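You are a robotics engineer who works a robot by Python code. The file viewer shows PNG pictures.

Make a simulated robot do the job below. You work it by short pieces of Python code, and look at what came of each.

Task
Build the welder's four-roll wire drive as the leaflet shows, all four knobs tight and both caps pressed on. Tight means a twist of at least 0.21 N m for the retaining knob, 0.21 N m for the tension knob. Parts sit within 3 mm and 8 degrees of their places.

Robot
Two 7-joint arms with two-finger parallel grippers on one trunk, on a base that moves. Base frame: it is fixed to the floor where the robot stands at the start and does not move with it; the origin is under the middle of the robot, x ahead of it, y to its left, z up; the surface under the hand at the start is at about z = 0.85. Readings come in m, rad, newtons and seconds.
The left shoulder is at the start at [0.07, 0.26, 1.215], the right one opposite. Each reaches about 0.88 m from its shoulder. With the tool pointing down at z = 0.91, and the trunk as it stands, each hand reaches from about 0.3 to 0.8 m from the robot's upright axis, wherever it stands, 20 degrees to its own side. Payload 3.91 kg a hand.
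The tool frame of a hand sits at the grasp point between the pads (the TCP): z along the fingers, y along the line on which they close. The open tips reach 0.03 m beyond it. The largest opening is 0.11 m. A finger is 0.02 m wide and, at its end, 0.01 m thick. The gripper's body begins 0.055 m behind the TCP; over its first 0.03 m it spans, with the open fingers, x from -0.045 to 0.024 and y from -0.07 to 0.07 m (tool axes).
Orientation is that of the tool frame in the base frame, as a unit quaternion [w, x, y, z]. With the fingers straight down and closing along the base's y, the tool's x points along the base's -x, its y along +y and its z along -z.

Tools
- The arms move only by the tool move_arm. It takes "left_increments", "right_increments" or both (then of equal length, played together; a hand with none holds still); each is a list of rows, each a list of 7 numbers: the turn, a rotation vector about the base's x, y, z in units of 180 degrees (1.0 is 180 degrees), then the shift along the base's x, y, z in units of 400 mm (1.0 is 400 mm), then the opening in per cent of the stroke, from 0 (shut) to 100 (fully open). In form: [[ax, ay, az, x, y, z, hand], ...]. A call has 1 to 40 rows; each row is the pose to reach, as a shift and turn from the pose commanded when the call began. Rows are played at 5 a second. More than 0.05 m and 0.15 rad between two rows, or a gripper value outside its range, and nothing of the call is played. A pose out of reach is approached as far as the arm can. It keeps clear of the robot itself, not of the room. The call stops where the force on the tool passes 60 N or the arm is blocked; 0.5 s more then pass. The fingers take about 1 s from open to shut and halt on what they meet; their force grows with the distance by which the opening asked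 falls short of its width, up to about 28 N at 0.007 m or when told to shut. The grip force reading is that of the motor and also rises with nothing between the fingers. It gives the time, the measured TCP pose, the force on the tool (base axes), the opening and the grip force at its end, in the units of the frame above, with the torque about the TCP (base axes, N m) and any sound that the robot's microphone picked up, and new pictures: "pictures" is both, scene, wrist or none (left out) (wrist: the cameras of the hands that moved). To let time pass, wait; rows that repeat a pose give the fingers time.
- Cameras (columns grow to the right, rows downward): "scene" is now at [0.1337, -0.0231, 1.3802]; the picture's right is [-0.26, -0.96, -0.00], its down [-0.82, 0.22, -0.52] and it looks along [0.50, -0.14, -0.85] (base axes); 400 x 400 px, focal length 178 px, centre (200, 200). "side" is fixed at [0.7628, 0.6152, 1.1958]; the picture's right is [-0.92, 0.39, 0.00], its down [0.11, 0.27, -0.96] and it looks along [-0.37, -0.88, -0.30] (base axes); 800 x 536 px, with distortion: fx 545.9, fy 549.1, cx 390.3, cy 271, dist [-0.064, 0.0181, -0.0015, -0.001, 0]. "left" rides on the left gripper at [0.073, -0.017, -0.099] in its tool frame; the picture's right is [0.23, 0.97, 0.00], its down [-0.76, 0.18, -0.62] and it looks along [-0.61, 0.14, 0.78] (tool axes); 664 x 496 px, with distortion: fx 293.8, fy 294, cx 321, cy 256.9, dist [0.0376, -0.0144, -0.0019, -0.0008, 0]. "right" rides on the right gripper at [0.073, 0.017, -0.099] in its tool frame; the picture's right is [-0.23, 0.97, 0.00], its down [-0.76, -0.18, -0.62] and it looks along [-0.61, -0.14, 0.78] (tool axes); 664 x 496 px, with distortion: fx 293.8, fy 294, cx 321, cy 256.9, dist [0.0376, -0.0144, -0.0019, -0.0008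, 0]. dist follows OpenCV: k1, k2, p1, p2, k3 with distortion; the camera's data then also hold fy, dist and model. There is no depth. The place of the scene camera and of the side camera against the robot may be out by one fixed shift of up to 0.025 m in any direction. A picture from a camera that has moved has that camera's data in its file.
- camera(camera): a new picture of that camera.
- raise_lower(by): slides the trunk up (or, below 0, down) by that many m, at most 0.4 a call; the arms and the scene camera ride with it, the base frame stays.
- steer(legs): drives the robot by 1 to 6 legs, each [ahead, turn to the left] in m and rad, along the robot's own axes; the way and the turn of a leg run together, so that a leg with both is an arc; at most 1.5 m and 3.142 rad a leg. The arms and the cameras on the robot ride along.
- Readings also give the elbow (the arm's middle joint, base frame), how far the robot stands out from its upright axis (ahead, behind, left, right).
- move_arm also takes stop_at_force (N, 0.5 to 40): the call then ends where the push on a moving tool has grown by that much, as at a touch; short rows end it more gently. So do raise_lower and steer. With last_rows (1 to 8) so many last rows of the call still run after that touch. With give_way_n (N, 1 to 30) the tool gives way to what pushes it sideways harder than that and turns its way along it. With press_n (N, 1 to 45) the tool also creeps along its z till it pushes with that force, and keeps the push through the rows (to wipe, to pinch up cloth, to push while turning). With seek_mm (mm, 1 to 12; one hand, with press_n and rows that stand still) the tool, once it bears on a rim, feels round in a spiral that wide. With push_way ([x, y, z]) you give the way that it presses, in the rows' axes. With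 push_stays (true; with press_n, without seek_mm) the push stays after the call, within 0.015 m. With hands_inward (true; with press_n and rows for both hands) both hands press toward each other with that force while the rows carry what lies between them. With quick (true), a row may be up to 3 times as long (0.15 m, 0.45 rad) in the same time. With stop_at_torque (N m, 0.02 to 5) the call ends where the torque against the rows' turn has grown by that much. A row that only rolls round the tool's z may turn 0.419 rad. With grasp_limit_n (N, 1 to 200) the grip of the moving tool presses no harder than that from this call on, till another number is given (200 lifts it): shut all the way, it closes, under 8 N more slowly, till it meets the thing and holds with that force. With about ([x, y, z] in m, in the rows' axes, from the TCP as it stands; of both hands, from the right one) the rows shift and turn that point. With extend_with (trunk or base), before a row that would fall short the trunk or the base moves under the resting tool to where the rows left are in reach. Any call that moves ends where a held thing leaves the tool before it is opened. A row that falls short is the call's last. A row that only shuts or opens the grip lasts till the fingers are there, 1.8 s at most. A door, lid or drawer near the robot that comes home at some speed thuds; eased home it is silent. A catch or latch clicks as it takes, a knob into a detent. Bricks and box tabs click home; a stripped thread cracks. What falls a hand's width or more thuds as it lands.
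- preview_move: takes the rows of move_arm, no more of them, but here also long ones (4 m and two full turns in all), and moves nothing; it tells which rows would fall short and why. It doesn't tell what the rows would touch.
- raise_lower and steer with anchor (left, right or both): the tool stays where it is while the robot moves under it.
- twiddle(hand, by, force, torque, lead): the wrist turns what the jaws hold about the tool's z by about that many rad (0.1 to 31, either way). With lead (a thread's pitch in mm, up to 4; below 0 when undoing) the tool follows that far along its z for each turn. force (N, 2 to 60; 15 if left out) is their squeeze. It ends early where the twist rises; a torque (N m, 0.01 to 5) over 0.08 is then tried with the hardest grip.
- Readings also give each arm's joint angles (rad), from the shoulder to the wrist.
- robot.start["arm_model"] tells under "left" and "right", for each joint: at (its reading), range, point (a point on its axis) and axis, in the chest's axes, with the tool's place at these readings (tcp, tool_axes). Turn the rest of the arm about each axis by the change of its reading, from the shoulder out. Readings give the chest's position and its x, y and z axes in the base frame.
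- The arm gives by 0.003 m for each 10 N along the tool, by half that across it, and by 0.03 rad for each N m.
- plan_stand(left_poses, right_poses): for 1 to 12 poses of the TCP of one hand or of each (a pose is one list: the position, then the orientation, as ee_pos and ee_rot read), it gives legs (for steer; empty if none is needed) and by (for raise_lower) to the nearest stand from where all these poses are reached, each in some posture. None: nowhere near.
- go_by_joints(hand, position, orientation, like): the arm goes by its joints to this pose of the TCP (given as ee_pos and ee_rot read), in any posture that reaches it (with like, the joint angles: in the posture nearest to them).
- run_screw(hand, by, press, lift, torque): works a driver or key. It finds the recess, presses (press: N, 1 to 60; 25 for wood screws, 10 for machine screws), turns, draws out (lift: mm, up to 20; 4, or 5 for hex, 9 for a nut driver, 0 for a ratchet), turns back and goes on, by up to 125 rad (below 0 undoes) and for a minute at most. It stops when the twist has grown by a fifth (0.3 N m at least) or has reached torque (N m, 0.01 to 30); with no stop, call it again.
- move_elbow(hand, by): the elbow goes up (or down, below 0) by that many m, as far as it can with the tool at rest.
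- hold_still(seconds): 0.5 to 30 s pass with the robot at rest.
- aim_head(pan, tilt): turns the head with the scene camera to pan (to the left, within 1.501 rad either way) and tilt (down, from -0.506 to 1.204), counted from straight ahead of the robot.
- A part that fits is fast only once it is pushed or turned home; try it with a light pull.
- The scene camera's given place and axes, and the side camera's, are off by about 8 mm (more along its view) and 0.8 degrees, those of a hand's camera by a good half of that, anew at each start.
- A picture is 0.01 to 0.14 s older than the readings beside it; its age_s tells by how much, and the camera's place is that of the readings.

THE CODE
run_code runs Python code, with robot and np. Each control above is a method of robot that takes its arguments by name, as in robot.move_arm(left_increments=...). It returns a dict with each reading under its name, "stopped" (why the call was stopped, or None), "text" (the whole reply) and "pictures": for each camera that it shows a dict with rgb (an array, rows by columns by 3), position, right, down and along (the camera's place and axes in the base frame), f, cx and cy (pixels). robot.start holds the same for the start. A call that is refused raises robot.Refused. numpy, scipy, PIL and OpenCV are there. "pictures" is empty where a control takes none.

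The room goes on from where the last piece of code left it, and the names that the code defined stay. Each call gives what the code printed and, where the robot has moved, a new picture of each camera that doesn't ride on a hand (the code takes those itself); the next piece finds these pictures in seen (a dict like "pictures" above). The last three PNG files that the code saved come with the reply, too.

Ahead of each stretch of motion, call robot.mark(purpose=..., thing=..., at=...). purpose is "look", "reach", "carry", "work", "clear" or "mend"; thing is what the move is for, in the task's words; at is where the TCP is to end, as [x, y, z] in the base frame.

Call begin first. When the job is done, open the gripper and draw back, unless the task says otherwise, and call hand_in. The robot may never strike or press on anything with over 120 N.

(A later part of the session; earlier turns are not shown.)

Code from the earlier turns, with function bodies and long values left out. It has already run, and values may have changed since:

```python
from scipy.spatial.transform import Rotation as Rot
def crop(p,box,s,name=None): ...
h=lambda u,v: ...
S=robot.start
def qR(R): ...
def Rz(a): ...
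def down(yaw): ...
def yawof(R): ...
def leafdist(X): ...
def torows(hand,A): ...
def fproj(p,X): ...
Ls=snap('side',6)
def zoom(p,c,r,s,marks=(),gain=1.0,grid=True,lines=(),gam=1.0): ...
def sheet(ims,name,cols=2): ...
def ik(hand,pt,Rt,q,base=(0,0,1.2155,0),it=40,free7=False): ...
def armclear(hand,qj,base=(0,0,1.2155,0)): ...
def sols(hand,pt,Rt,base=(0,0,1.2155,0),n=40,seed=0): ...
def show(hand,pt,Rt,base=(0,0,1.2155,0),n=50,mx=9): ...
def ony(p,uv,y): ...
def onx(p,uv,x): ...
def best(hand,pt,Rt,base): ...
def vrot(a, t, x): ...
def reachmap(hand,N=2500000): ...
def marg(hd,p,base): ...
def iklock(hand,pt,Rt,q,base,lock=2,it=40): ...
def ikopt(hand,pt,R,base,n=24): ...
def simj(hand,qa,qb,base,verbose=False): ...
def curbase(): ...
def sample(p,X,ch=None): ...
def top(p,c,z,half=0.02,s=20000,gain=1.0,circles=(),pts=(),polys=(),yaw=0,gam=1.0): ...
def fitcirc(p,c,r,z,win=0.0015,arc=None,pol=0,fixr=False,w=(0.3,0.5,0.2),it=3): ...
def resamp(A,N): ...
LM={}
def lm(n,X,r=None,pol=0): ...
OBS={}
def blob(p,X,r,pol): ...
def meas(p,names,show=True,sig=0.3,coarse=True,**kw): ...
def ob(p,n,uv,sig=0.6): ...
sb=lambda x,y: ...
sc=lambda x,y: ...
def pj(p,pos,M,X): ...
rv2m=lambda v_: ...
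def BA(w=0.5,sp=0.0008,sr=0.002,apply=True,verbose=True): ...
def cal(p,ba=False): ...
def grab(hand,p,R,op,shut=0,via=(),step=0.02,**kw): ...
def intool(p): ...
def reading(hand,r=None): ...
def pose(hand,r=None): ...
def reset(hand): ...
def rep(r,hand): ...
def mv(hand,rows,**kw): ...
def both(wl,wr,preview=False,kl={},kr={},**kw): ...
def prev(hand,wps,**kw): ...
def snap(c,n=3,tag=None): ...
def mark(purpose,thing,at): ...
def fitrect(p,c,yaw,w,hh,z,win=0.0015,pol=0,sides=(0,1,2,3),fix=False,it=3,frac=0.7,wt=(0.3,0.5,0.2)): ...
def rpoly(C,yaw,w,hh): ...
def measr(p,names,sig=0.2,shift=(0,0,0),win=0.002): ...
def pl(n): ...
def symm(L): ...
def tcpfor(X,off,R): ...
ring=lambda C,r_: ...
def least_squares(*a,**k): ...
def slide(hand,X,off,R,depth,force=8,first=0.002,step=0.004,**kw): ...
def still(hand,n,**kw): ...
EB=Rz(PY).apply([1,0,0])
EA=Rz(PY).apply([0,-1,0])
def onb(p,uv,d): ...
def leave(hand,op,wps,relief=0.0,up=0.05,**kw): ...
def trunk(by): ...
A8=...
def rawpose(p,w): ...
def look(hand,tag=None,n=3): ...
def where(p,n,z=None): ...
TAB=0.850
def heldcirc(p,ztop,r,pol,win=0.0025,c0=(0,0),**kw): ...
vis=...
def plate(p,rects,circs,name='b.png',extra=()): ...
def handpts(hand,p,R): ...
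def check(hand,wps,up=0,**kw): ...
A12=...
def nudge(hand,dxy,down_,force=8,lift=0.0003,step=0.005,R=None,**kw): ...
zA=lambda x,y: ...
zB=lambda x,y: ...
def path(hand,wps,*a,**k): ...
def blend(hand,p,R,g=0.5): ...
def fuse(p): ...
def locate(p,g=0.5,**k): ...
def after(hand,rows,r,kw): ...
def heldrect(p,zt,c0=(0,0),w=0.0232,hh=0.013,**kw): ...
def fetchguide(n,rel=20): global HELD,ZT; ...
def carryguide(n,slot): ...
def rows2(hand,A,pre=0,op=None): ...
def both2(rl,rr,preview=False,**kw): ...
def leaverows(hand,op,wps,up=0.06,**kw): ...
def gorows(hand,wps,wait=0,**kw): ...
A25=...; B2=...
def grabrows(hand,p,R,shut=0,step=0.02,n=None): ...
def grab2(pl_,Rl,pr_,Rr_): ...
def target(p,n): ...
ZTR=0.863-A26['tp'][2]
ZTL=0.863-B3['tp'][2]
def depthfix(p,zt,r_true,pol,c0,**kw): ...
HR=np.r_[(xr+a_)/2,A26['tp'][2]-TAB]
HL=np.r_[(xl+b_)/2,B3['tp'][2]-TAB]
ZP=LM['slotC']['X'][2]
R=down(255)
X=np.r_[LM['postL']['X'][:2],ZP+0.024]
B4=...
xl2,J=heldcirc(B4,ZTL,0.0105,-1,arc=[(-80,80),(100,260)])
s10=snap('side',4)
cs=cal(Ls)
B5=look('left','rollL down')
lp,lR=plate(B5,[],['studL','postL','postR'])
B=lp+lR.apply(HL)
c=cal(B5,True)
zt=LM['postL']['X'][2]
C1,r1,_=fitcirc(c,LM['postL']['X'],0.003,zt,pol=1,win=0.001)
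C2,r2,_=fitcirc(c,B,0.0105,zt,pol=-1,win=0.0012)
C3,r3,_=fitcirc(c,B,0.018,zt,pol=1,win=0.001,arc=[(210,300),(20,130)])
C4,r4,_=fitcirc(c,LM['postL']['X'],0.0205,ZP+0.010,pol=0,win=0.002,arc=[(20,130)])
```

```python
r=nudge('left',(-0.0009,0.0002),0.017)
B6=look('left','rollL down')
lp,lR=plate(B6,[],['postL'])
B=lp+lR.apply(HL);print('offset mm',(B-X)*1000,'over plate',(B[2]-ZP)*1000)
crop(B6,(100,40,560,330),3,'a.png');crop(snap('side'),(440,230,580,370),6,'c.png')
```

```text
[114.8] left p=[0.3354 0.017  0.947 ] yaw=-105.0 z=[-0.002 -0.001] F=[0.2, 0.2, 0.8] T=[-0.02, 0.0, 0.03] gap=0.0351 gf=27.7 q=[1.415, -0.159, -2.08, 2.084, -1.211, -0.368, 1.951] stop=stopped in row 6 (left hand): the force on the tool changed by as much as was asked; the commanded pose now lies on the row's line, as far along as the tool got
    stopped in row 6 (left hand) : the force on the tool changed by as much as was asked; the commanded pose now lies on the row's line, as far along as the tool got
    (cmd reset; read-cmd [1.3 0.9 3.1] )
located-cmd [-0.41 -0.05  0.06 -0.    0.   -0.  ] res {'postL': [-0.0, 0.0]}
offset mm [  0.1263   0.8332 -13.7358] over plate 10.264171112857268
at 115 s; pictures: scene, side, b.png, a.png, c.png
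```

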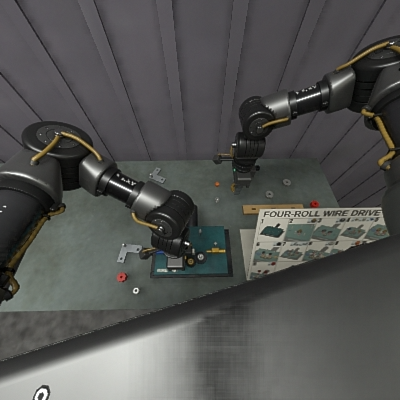

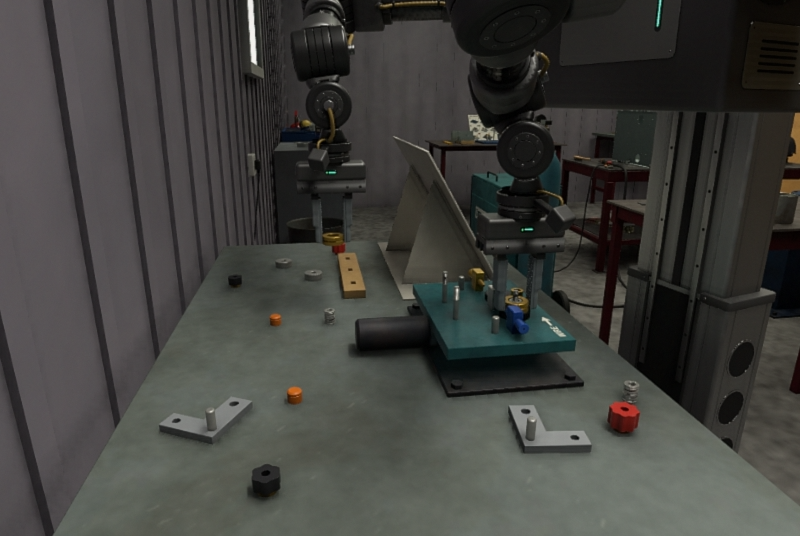

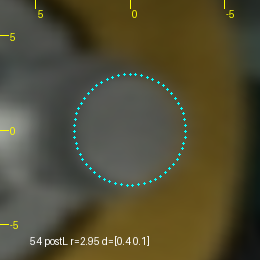

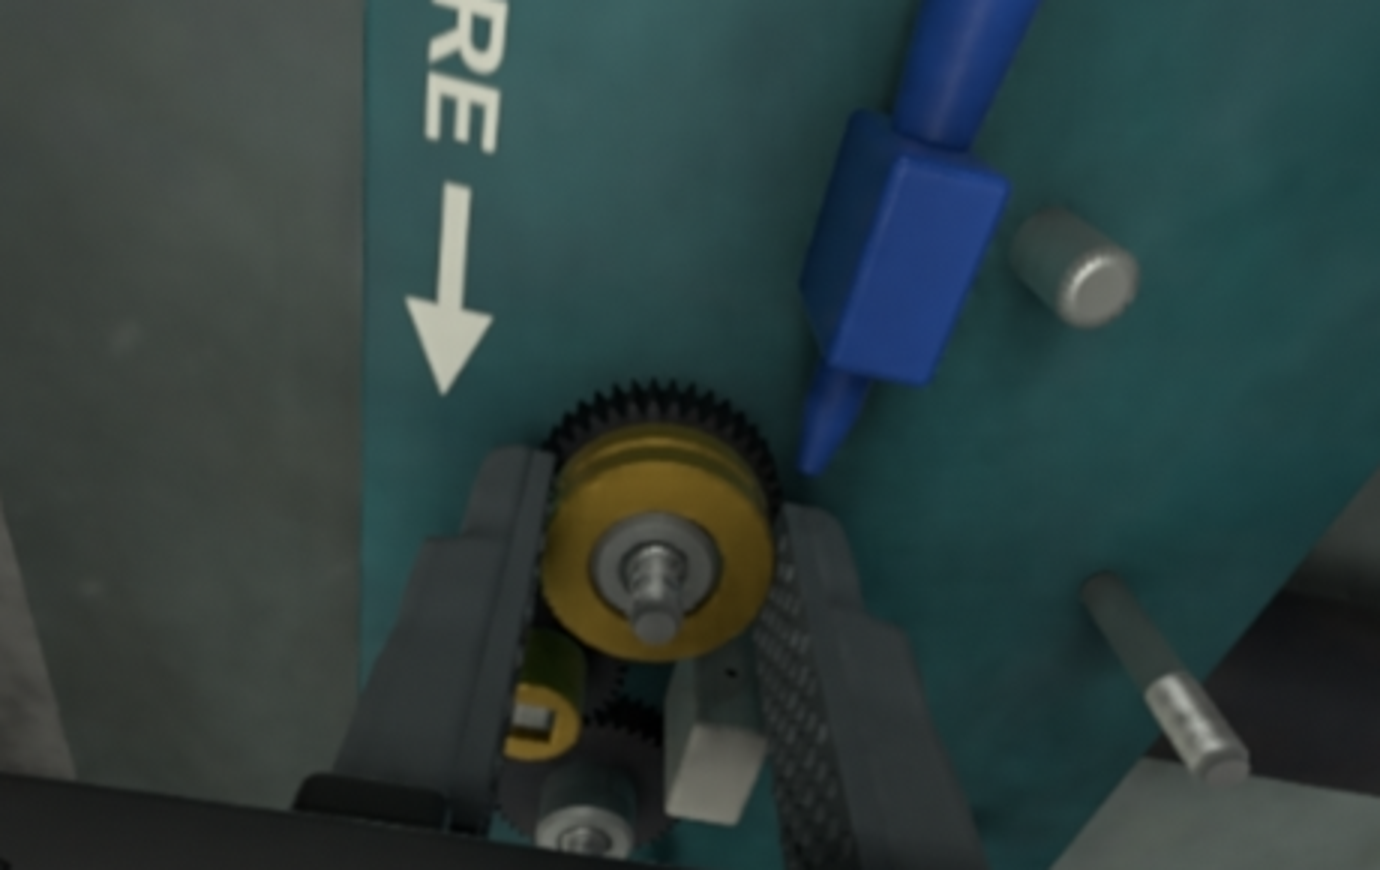

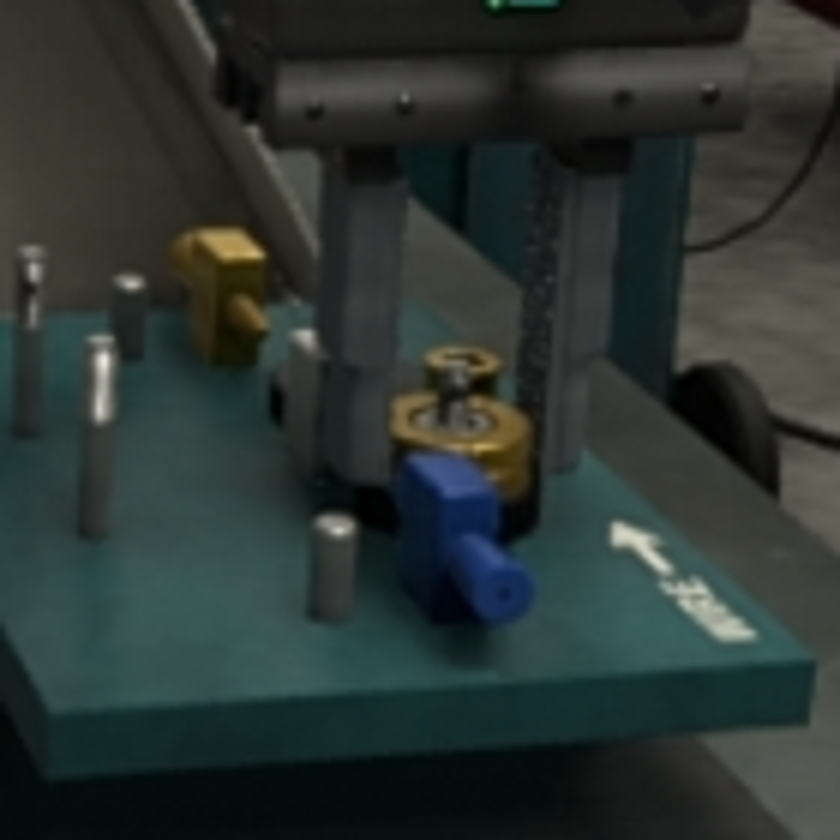

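```python
def lobes(p,X,n,r0,r1,z=None):
    """angle of a lobe of an n-lobed knob on its top plane, from the outline"""
    c=cal(p,True);z=X[2] if z is None else z;th=np.radians(np.arange(0,360,3.));rr=np.linspace(r0,r1,41)
    XY=X[:2]+rr[None,:,None]*np.c_[np.cos(th),np.sin(th)][:,None,:]
    v_=sample(c,np.concatenate([XY,np.full(XY.shape[:2]+(1,),z)],-1));g=np.linalg.norm(np.gradient(v_,axis=1),axis=2);re=rr[g.argmax(1)]
    away=np.c_[np.cos(th),np.sin(th)]@((X[:2]-c['position'][:2])/np.linalg.norm(X[:2]-c['position'][:2]))>0.1
    M=np.c_[np.ones(len(th)),np.cos(n*th),np.sin(n*th)][away];k=np.linalg.lstsq(M,re[away],rcond=None)[0]
    return np.degrees(np.arctan2(k[2],k[1]))/n,k[0],np.hypot(k[1],k[2])
ims=[]
for p_,n in[(B2,'knobL'),(A25,'knobR')]:
    Xk=where(p_,n);a_=lobes(p_,Xk,6,0.009,0.018);print(n,a_)
    ims.append(top(cal(p_,True),Xk,Xk[2],half=0.025,s=12000,gain=2.5,pts=[Xk+Rz(a_[0]+60*k).apply([a_[1]+a_[2],0,0]) for k in range(6)]))
sheet(ims,'c.png')
aL=lobes(B2,where(B2,'knobL'),6,0.009,0.018)[0]
# pads on the flats: a lobe points along the tool's x
KYL=min([aL+60*k for k in range(8)],key=lambda y:abs(y-235));print(KYL)
XK=LM['knobL']['X']
wl=[((0.46,0.13,1.02),None,46),((XK[0]-0.004,XK[1],1.02),down(KYL))]
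R=down(255);X=np.r_[LM['postR']['X'][:2],ZP+0.024];p=tcpfor(X+[0,0,0.005],HR,R)
wr=[((0.46,-0.11,1.02),None),(p+[0,0,0.055],R),(p,R)];kr=dict(rnd=[0.06,0.025])
rl=leaverows('left',42,wl,up=0.065,rnd=[0.025,0.08]);rr=gorows('right',wr,wait=7,**kr)
if check('right',wr,**kr) and both2(rl,rr,preview=True):
    mark('carry','drive roll',p-[0,0,0.019]);both2(rl,rr)
    A27=look('right','roll at hubR');crop(A27,(0,0,664,330),2,'a.png')
    print(vis(A27,['pivR','postL','postR','studL','studR','shaft']))
    lp,lR=plate(A27,[],['studL','studR','postL','postR'])
    print('offset mm',(lp+lR.apply(HR)-X)*1000,yawof(lR),(pose('right')[0]+R.apply(HR)-X)*1000)
```

```text
knobL (np.float64(16.605299262062093), np.float64(0.012822923337108223), np.float64(0.0009108265722351888))
knobR (np.float64(16.204303784596952), np.float64(0.01238528631144015), np.float64(0.001103057184527517))
256.6052992620621
rows 12 leaflet 0.055 arm 0.167 wall 0.214 | right hand would fall short: row 8, 9, 10, 11, 12 (row 8: the arm would meet the other arm; short by 0.036 m and 0.0 rad; the last pose is in reach with the trunk moved by -0.25 m; with extend_with the robot looks for a place from which the rows are in reach)
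at 115 s; pictures: scene, side, c.png
```

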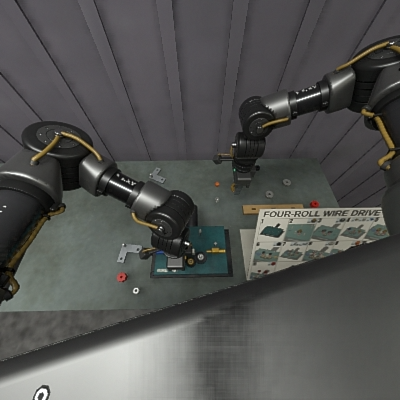

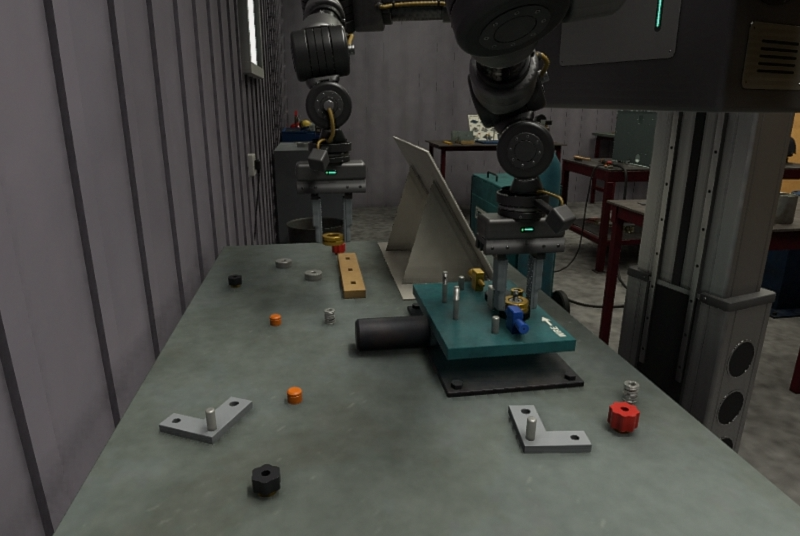

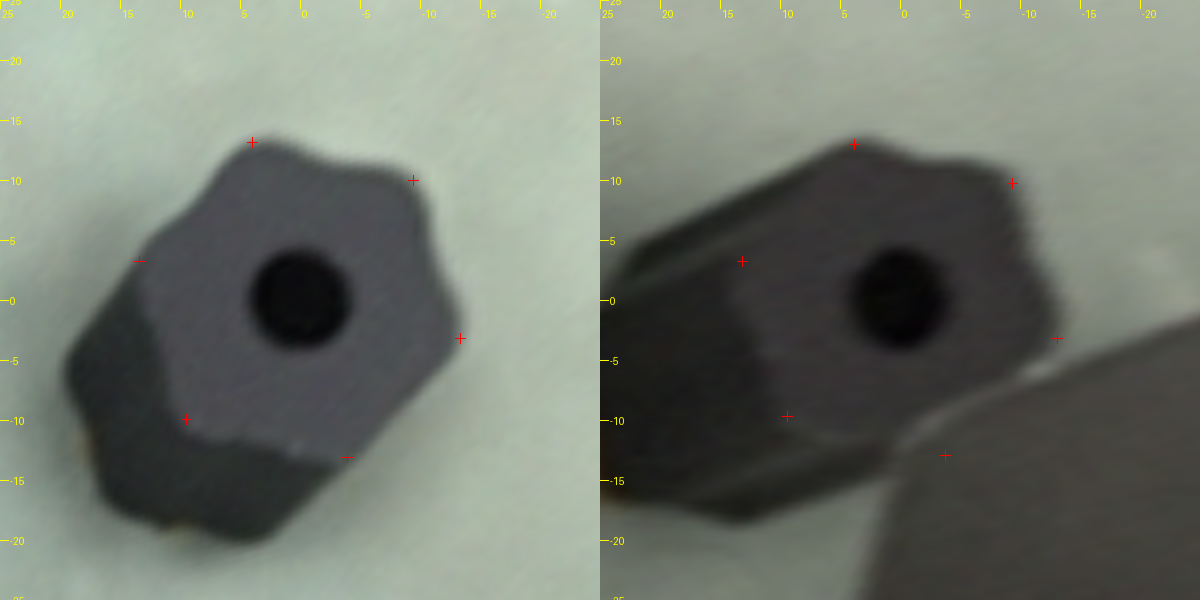

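```python
KYL=255.5
wl=[((0.46,0.14,1.02),None,46),((XK[0]-0.004,XK[1],1.02),down(KYL))]
rl=leaverows('left',42,wl,up=0.065,rnd=[0.025,0.08]);rr=gorows('right',wr,wait=7,**kr)
if both2(rl,rr,preview=True):
    mark('carry','drive roll',p-[0,0,0.019]);both2(rl,rr)
    A27=look('right','roll at hubR');crop(A27,(0,0,664,330),2,'a.png')
    print(vis(A27,['pivR','postL','postR','studL','studR','shaft']))
    lp,lR=plate(A27,[],['studL','studR','postL','postR'])
    print('offset mm',(lp+lR.apply(HR)-X)*1000,yawof(lR),(pose('right')[0]+R.apply(HR)-X)*1000)
    heldcirc(A27,ZTR+0.001,0.0105,-1)[1].save('c.png')
```

```text
19 every row is in reach
[119.8] left p=[0.7146 0.1816 1.0226] yaw=-104.7 z=[-0.001 -0.006] F=[0.3, 0.4, 0.5] T=[0.02, -0.03, 0.0] gap=0.0426 gf=0.0 q=[1.613, 0.098, -2.201, 0.881, -1.084, 0.417, 0.62] stop=None
    read-cmd [-0.7  0.5  2.6] [-5.6  0.7 -3.5]
[119.8] right p=[ 0.3169 -0.05    0.9644] yaw=-105.3 z=[0. 0.] F=[0.0, -0.3, -0.1] T=[0.01, -0.01, 0.01] gap=0.0353 gf=28.3 q=[1.443, -0.127, -2.101, 2.25, -1.232, -0.415, -0.536] stop=None
    read-cmd [ 0.2  1.8 -1. ] [ 0.  -0.  -4.8]
[('pivR', [406.0, 263.0]), ('postL', [259.0, 48.0]), ('postR', [311.0, 219.0]), ('studL', [559.0, -42.0]), ('studR', [514.0, 190.0]), ('shaft', [260.0, 146.0])]
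located-cmd [-0.36  0.31  0.01  2.11 -0.4  -0.48] res {'studL': [2.6, 0.1], 'studR': [-0.9, -0.3], 'postL': [-0.2, 0.3], 'postR': [0.0, -0.3]}
offset mm [-0.3325  1.7886  4.3083] -105.20418404573196 [-0.1451  0.9638  4.5816]
held [  1.56   0.   -18.5 ] r 10.47 e 0.09
at 120 s; pictures: scene, side, a.png, b.png, c.png
```

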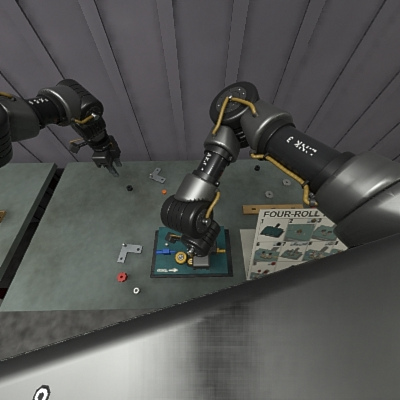

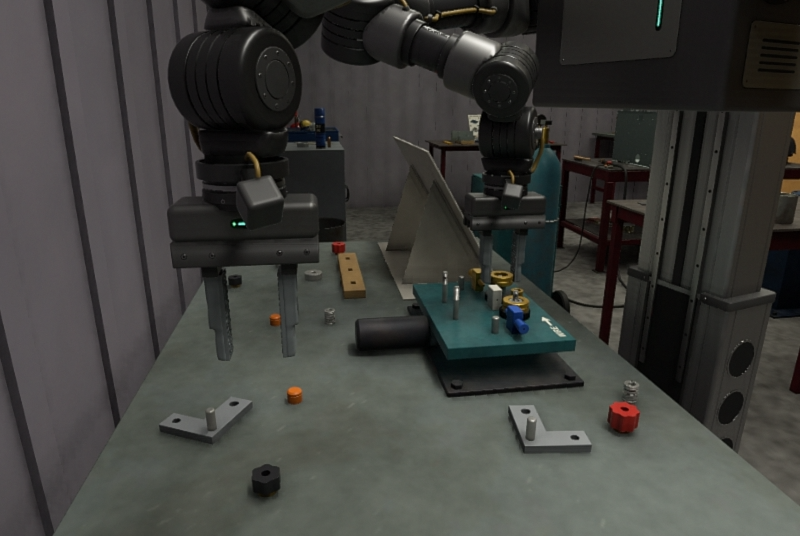

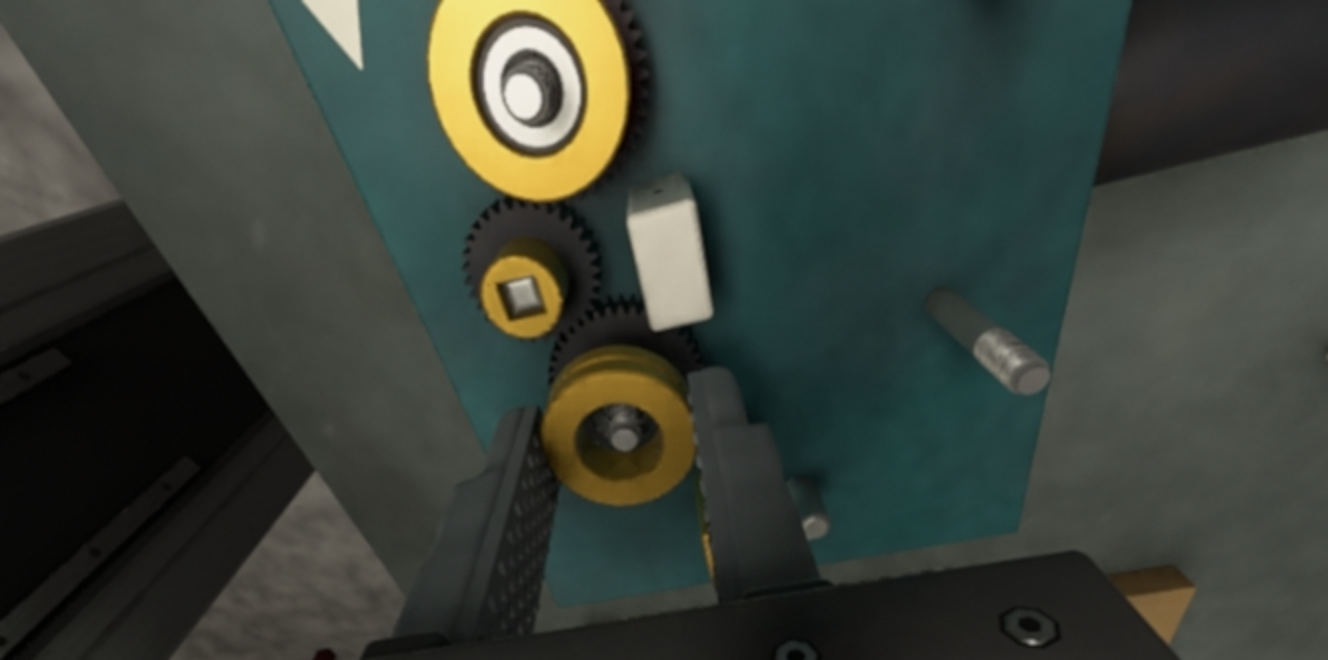

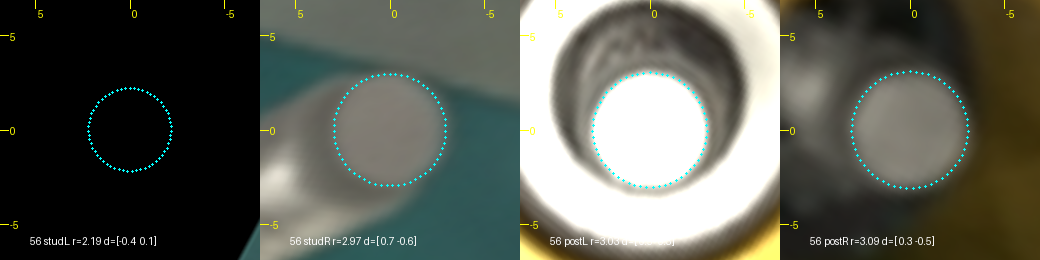

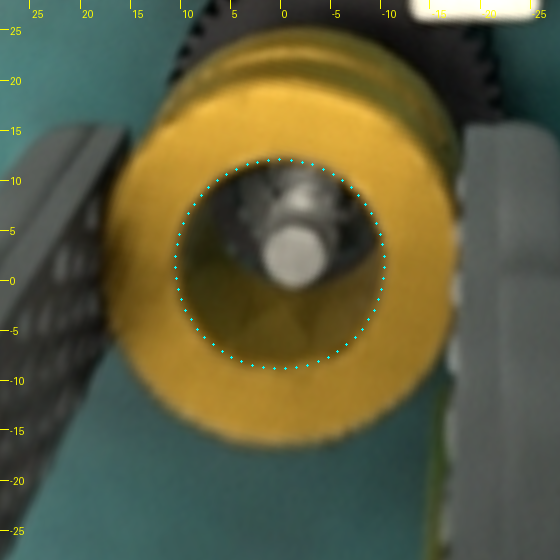

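```python
def inimg(p,n,m=9):
    uv=fproj(cal(p),LM[n]['X'])[0];return m<uv[0]<664-m and m<uv[1]<330
def plate(p,rects,circs,name='b.png',extra=(),g=0.6):
    ims=measr(p,[n for n in rects if inimg(p,n,15)])+meas(p,[n for n in circs if inimg(p,n)],sig=0.25,coarse=False)+list(extra);sheet(ims,name,min(7,len(ims)))
    return locate(p,g=g)
OBS.pop((A27['i'],'studL'));HR[:2]=[0.00156,0]
lp,lR=locate(A27,g=0.6);print((lp+lR.apply(HR)-X)*1000)
r=slide('right',X,HR,R,0.017,first=0.002)
A28=look('right','rollR down')
lp,lR=plate(A28,[],['studR','postL','postR'])
B=lp+lR.apply(HR);print('offset mm',(B-X)*1000,'over plate',(B[2]-ZP)*1000)
crop(A28,(100,40,560,330),3,'a.png')
# wall, from the two close views
c8=cal(A8,True);c12=cal(A12,True);c25=cal(A25,True)
for d in[0.84,0.85,0.86,0.87]: print(d,[round(onb(c8,h(*uv),d)@EA,3) for uv in[(170,510),(220,622)]],[round(onb(c12,h(*uv),d)@EA,3) for uv in[(140,460),(170,603)]])
```

```text
located-cmd [-0.49  0.3  -0.42  0.09  0.04  0.2 ] res {'studR': [-0.1, 0.0], 'postL': [-0.1, -0.0], 'postR': [0.2, -0.0]}
[-0.4648  1.7742  3.8833]
[121.0] right p=[ 0.3172 -0.0522  0.9598] yaw=-105.3 z=[0. 0.] F=[-0.8, -0.4, 0.8] T=[-0.01, -0.01, 0.0] gap=0.035 gf=28.2 q=[1.435, -0.12, -2.107, 2.246, -1.232, -0.426, -0.545] stop=stopped in row 4 (right hand): the force on the tool changed by as much as was asked; the commanded pose now lies on the row's line, as far along as the tool got
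    stopped in row 4 (right hand) : the force on the tool changed by as much as was asked; the commanded pose now lies on the row's line, as far along as the tool got
    (cmd reset; read-cmd [ 0.6 -0.3 16.4] )
located-cmd [-0.96 -0.3   0.76  0.11  0.11  0.58] res {'studR': [-0.0, -0.0], 'postL': [-0.1, -0.0], 'postR': [0.2, 0.0]}
offset mm [-0.6413 -0.5506  0.2472] over plate 24.2472141830411
0.84 [np.float64(-0.029), np.float64(-0.174)] [np.float64(0.356), np.float64(0.216)]
0.85 [np.float64(-0.056), np.float64(-0.226)] [np.float64(0.332), np.float64(0.172)]
0.86 [np.float64(-0.084), np.float64(-0.277)] [np.float64(0.308), np.float64(0.128)]
0.87 [np.float64(-0.111), np.float64(-0.329)] [np.float64(0.284), np.float64(0.084)]
at 121 s; pictures: scene, side, b.png, a.png
```

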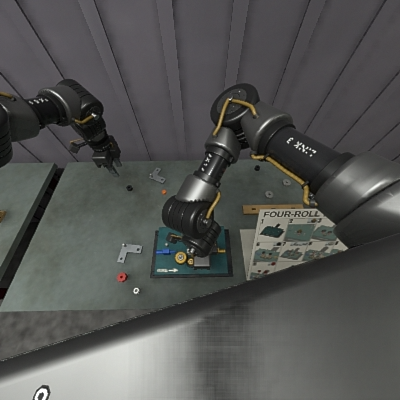

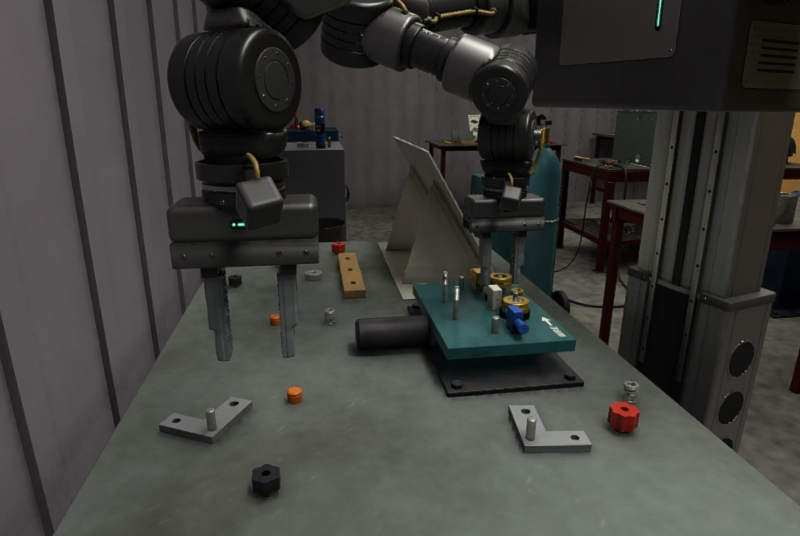

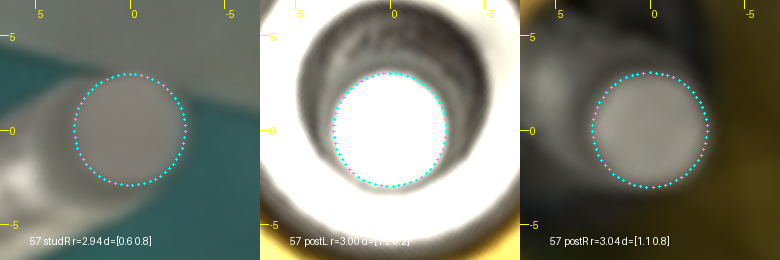

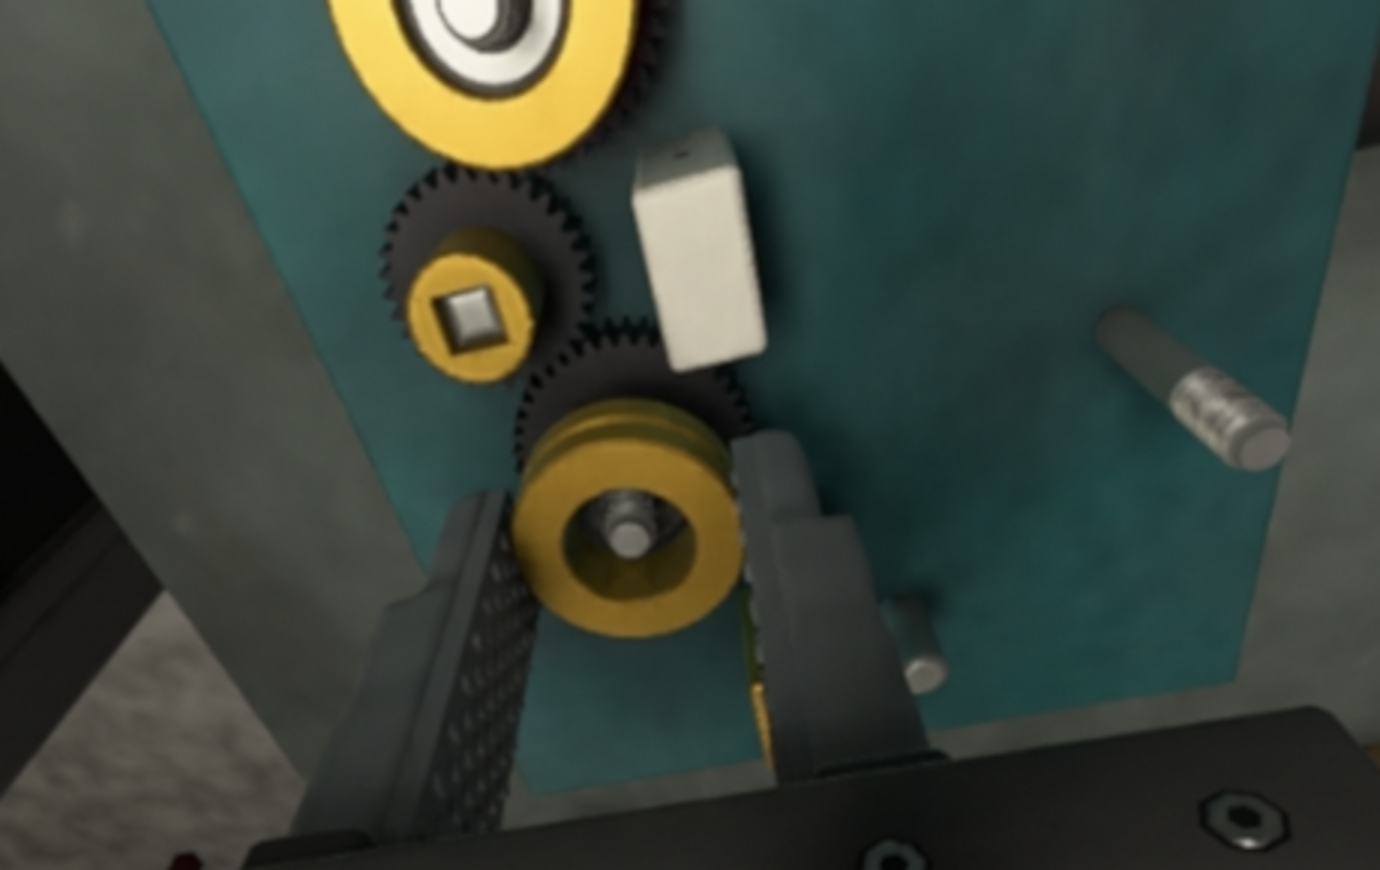

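```python
c=cal(A28,True);zt=LM['postR']['X'][2]
C1,r1,_=fitcirc(c,LM['postR']['X'],0.003,zt,pol=1,win=0.001);C2,r2,_=fitcirc(c,B,0.0105,zt,pol=-1,win=0.0012);d=C1-C2;print(d*1000,r2)
r=nudge('right',d[:2],0.017)
A29=look('right','rollR down')
lp,lR=plate(A29,[],['studR','postR'])
B=lp+lR.apply(HR);print('offset mm',(B-X)*1000,'over plate',(B[2]-ZP)*1000)
crop(A29,(100,40,560,330),3,'a.png');crop(snap('side'),(440,230,580,370),6,'c.png')
```

```text
[0.7256 1.2086 0.    ] 0.010482877415385073
[123.0] right p=[ 0.3172 -0.051   0.9481] yaw=-105.3 z=[0. 0.] F=[-0.3, -0.3, 0.1] T=[-0.04, -0.01, 0.0] gap=0.035 gf=27.6 q=[1.403, -0.113, -2.122, 2.204, -1.223, -0.443, -0.588] stop=stopped in row 6 (right hand): the force on the tool changed by as much as was asked; the commanded pose now lies on the row's line, as far along as the tool got
    stopped in row 6 (right hand) : the force on the tool changed by as much as was asked; the commanded pose now lies on the row's line, as far along as the tool got
    (cmd reset; read-cmd [0.2 0.  4.8] )
located-cmd [ 0.58 -0.24 -0.65  0.02  0.17  0.21] res {'studR': [-0.0, -0.0], 'postR': [0.0, 0.1]}
offset mm [  1.0085   0.9114 -13.1189] over plate 10.88110840233336
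at 123 s; pictures: scene, side, b.png, a.png, c.png
```

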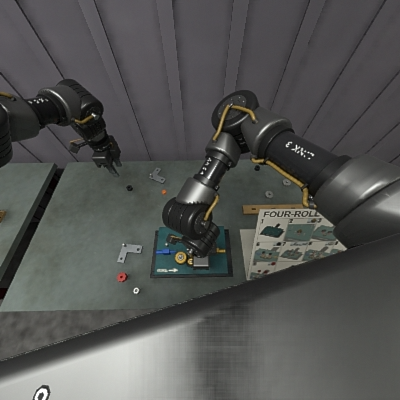

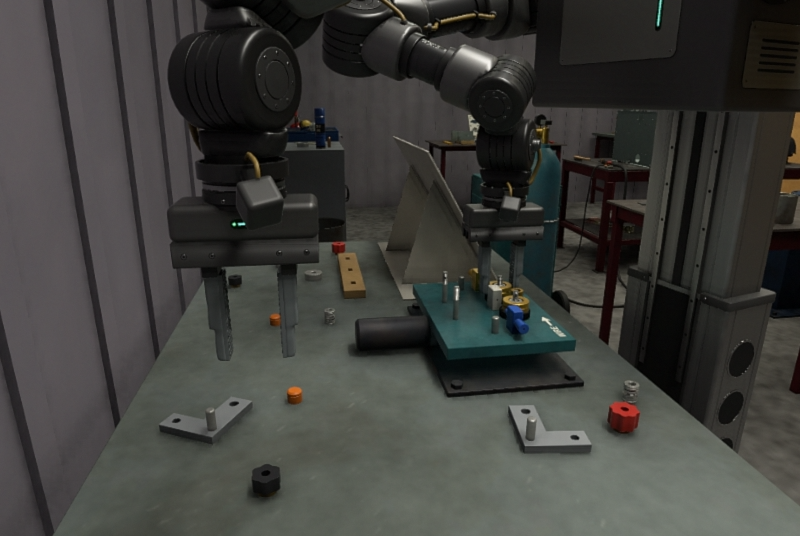

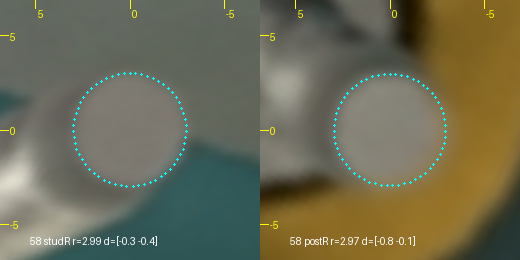

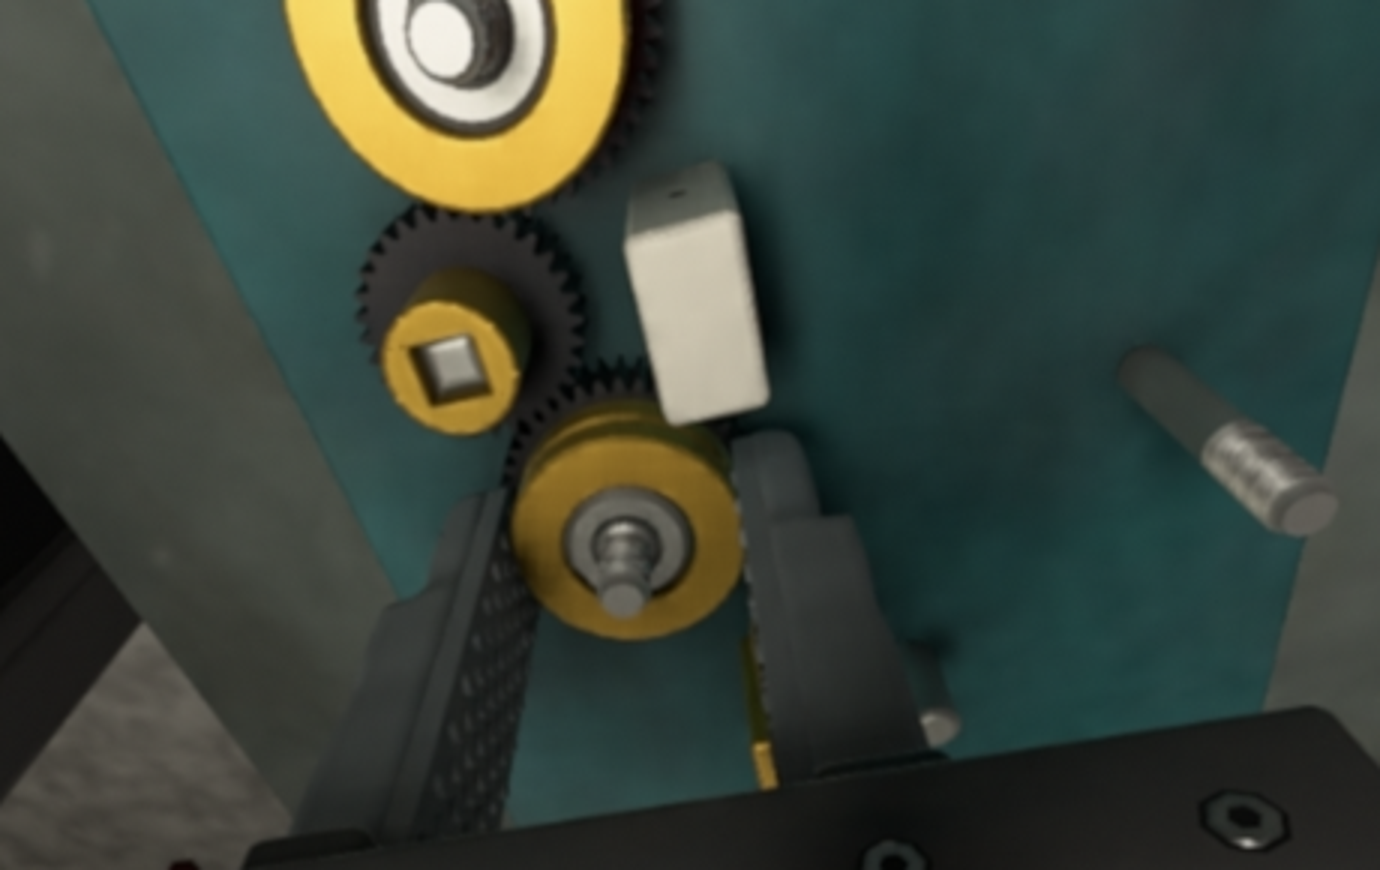

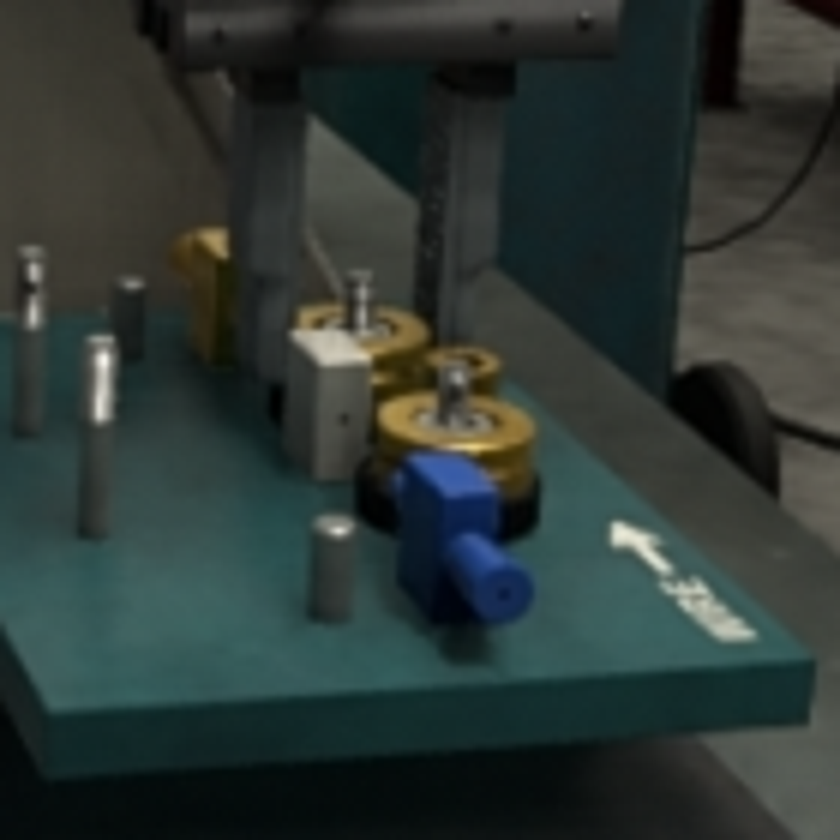

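```python
def check(hand,wps,up=0,prv=True,**kw):
    p0,R0=pose(hand);A=path(hand,([(p0+[0,0,up],R0)] if up else [])+list(wps),**kw);cl=[];wl=[];q_=np.array(S[hand+'_joint angles']);ac=[]
    for a in A:
        R=Rot.from_rotvec(a[3:6])*R0;X=handpts(hand,a[:3],R);cl.append(leafdist(X).min());wl.append((X@EB).max())
        q_,ok=ik(hand,a[:3],R.as_matrix(),q_,curbase());ac.append(armclear(hand,q_,curbase()))
    t=robot.preview_move(**{hand+'_increments':[[float(x) for x in r_] for r_ in torows(hand,A)]})['text'] if prv else ''
    print(f'rows {len(A)} leaflet {min(cl):.3f} arm {min(ac):.3f} wall {0.858-max(wl):.3f} |',t)
    return 'short' not in t and min(cl)>0.015 and min(ac)>0.075 and max(wl)<0.843
XK=LM['knobR']['X'];KYR=255.5
wr=[((0.47,-0.12,1.02),None,46),((XK[0]-0.004,XK[1],1.02),down(KYR))];kr=dict(up=0.065,rnd=[0.025,0.09])
b2=curbase()-[0,0,0.065,0]
print(ikopt('right',[XK[0],XK[1],0.889],down(KYR),b2),ikopt('left',[0.7193,0.181,0.889],down(KYR),b2),ikopt('right',[0.317,-0.05,1.0],down(KYR),b2))
if check('right',wr,**kr):
    mark('reach','retaining knobs',[XK[0],XK[1],0.8895]);leave('right',42,wr,**kr);trunk(-0.065)
    A30=look('right','over knobR');B7=look('left','over knobL')
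    ims=meas(A30,['knobR'],sig=0.2)+meas(B7,['knobL'],sig=0.2)
    for p_,n in[(B7,'knobL'),(A30,'knobR')]:
        Xk=target(p_,n);a_=lobes(p_,Xk,6,0.009,0.018);print(n,Xk,a_,pose(p_['cam'])[0])
        ims.append(top(cal(p_),Xk,Xk[2],half=0.025,s=10000,gain=2.5,pts=[Xk+Rz(a_[0]+60*k).apply([a_[1]+a_[2],0,0]) for k in range(6)]))
    sheet(ims,'c.png',4);s11=snap('side',4);cs=cal(Ls);Xk=LM['knobL']['X']
    zoom(s11,fproj(cs,Xk)[0]+[0,8],28,15,gain=2,lines=[fproj(cs,ring(Xk-[0,0,d],r_)) for d,r_ in[(0,0.0135),(0.015,0.0135),(0.019,0.009)]]).save('a.png')
```

```text
[ 1.4862  0.6034 -2.1174  0.9509 -1.0309  0.2713 -2.4438] [ 1.4413  0.0183 -2.1652  0.6122 -1.0921  0.3918  0.475 ] [ 2.0264 -0.2978 -2.213   2.4404 -0.7169 -0.2206 -0.3996]
rows 19 leaflet 0.068 arm 0.174 wall 0.030 | every row is in reach
[127.7] right p=[ 0.6645 -0.4397  1.019 ] yaw=-104.7 z=[0.    0.003] F=[0.3, 0.0, 0.2] T=[-0.02, 0.01, 0.01] gap=0.0424 gf=0.0 q=[1.66, 0.648, -2.204, 1.121, -1.065, 0.307, -2.354] stop=None
    read-cmd [ 1.4 -0.  -1. ] [ 2.8 -0.4 -3.5]
right read-cmd [ 0.6  0.7 -0. ]
left read-cmd [1.5 1.5 1.2]
[0.0563, -0.0008, 1.3048] None
knobL [0.7184 0.1817 0.8691] (np.float64(15.293316245774667), np.float64(0.013106433843895015), np.float64(0.0006268233083648243)) [0.716  0.1821 0.9564]
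knobR [ 0.6667 -0.4392  0.8692] (np.float64(13.531791459480127), np.float64(0.013363452333595595), np.float64(0.0013676274685169337)) [ 0.6639 -0.4393  0.9548]
at 129 s; pictures: scene, side, c.png, a.png
```

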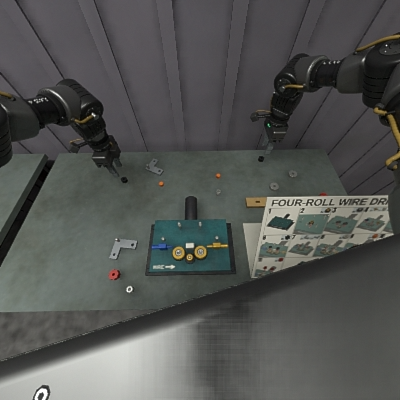

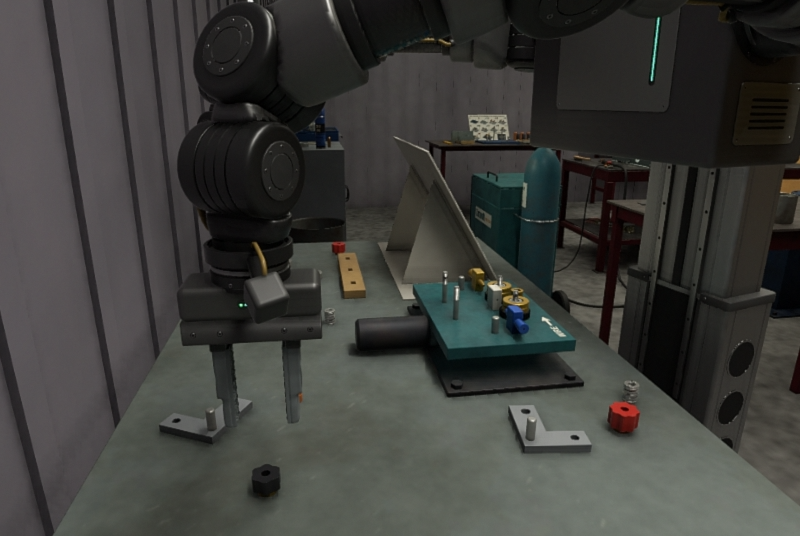

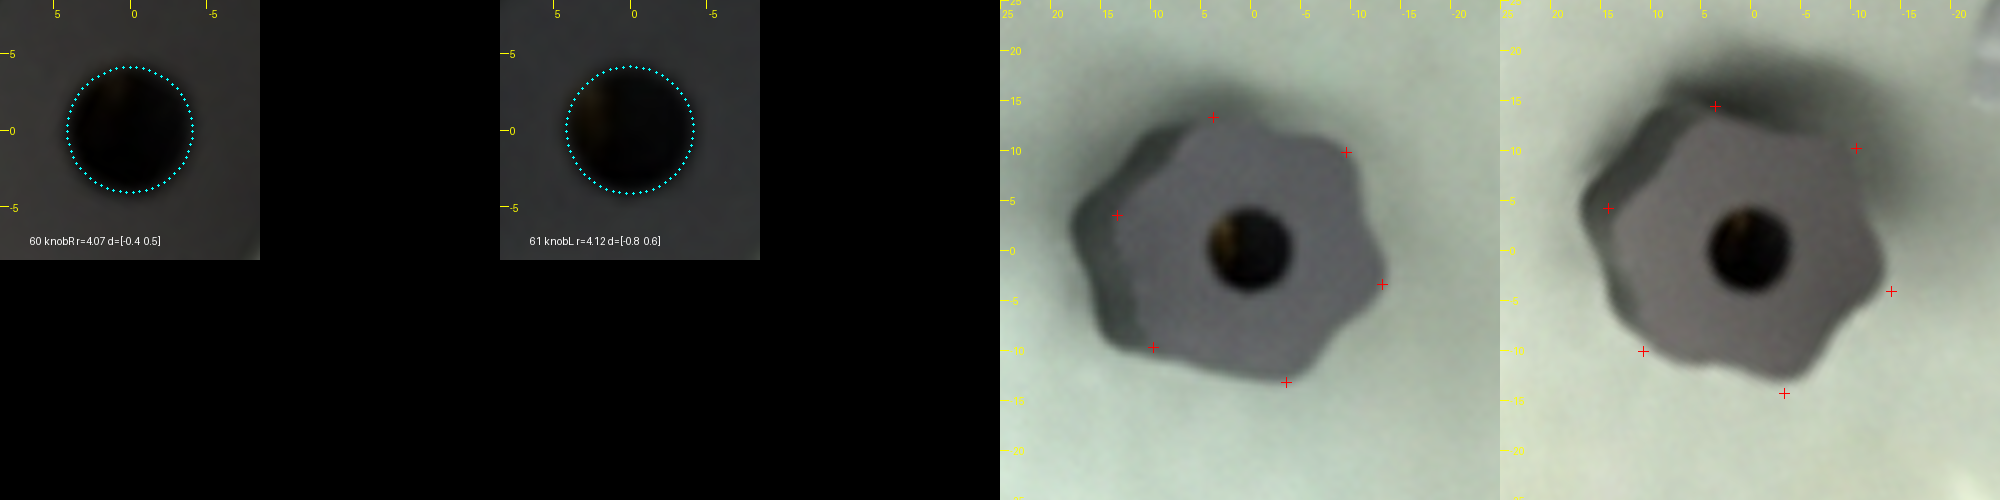

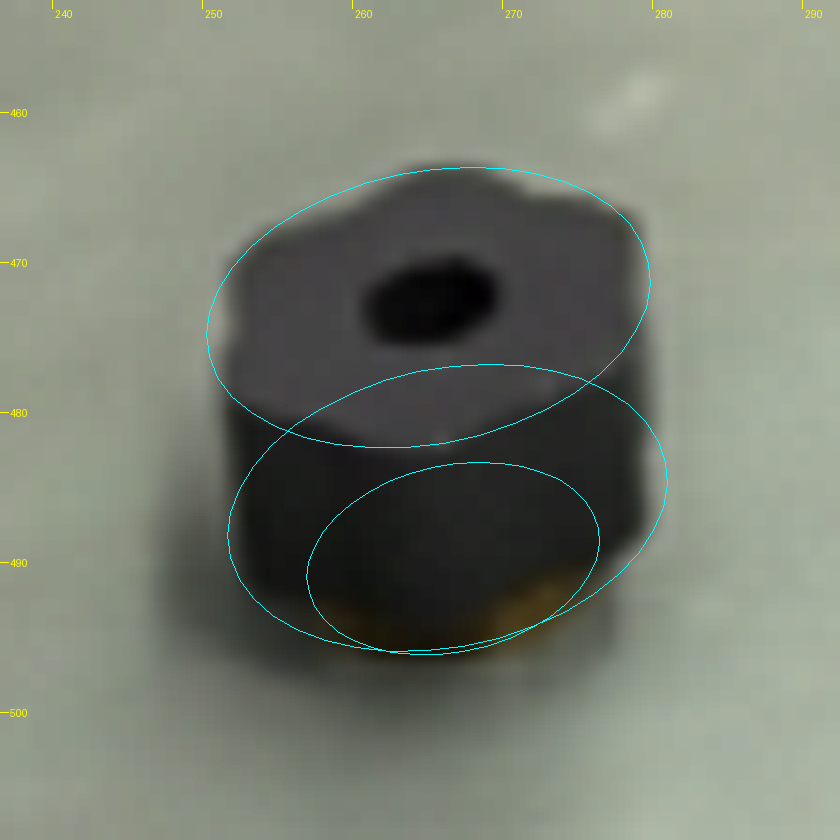

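```python
XR=target(A30,'knobR');XL=target(B7,'knobL')
grab2(np.r_[XL[:2],0.8892],down(257),np.r_[XR[:2],0.8895],down(258))
A31=look('right','knobR gripped');B8=look('left','knobL gripped')
ZTR=0.8692-A31['tp'][2];ZTL=0.8692-B8['tp'][2]
xr,I=heldcirc(A31,ZTR,0.00415,-1);xl,J=heldcirc(B8,ZTL,0.00415,-1);sheet([J,I],'a.png')
HR=np.r_[xr,A31['tp'][2]-TAB];HL=np.r_[xl,B8['tp'][2]-TAB];print(HR,HL)
```

```text
[131.9] left p=[0.7203 0.1803 0.8887] yaw=-103.1 z=[-0.005 -0.004] F=[-0.9, 0.0, 0.7] T=[0.02, 0.04, -0.03] gap=0.027 gf=27.9 q=[1.464, 0.016, -2.269, 0.658, -1.012, 0.463, 0.581] stop=None
    left_mean force : [-0.13, 0.05, 0.4]
    read-cmd [ 1.9 -1.4 -0.5] [-3.7  4.7 -1.3]
[131.9] right p=[ 0.6664 -0.4387  0.8886] yaw=-102.0 z=[0.002 0.001] F=[-0.4, -0.1, 0.1] T=[0.01, -0.05, 0.0] gap=0.027 gf=27.8 q=[1.522, 0.59, -2.224, 0.986, -0.958, 0.319, -2.419] stop=None
    right_mean force : [0.14, -0.28, 0.21]
    read-cmd [-0.3  0.5 -0.9] [ 1.3 -1.6 -0.3]
held [ -0.36   0.09 -19.89] r 4.21 e 0.04
held [ -0.35   0.19 -19.67] r 4.27 e 0.04
[-0.0004 -0.0001  0.0391] [-0.0003 -0.0002  0.0389]
at 132 s; pictures: scene, side, a.png
```

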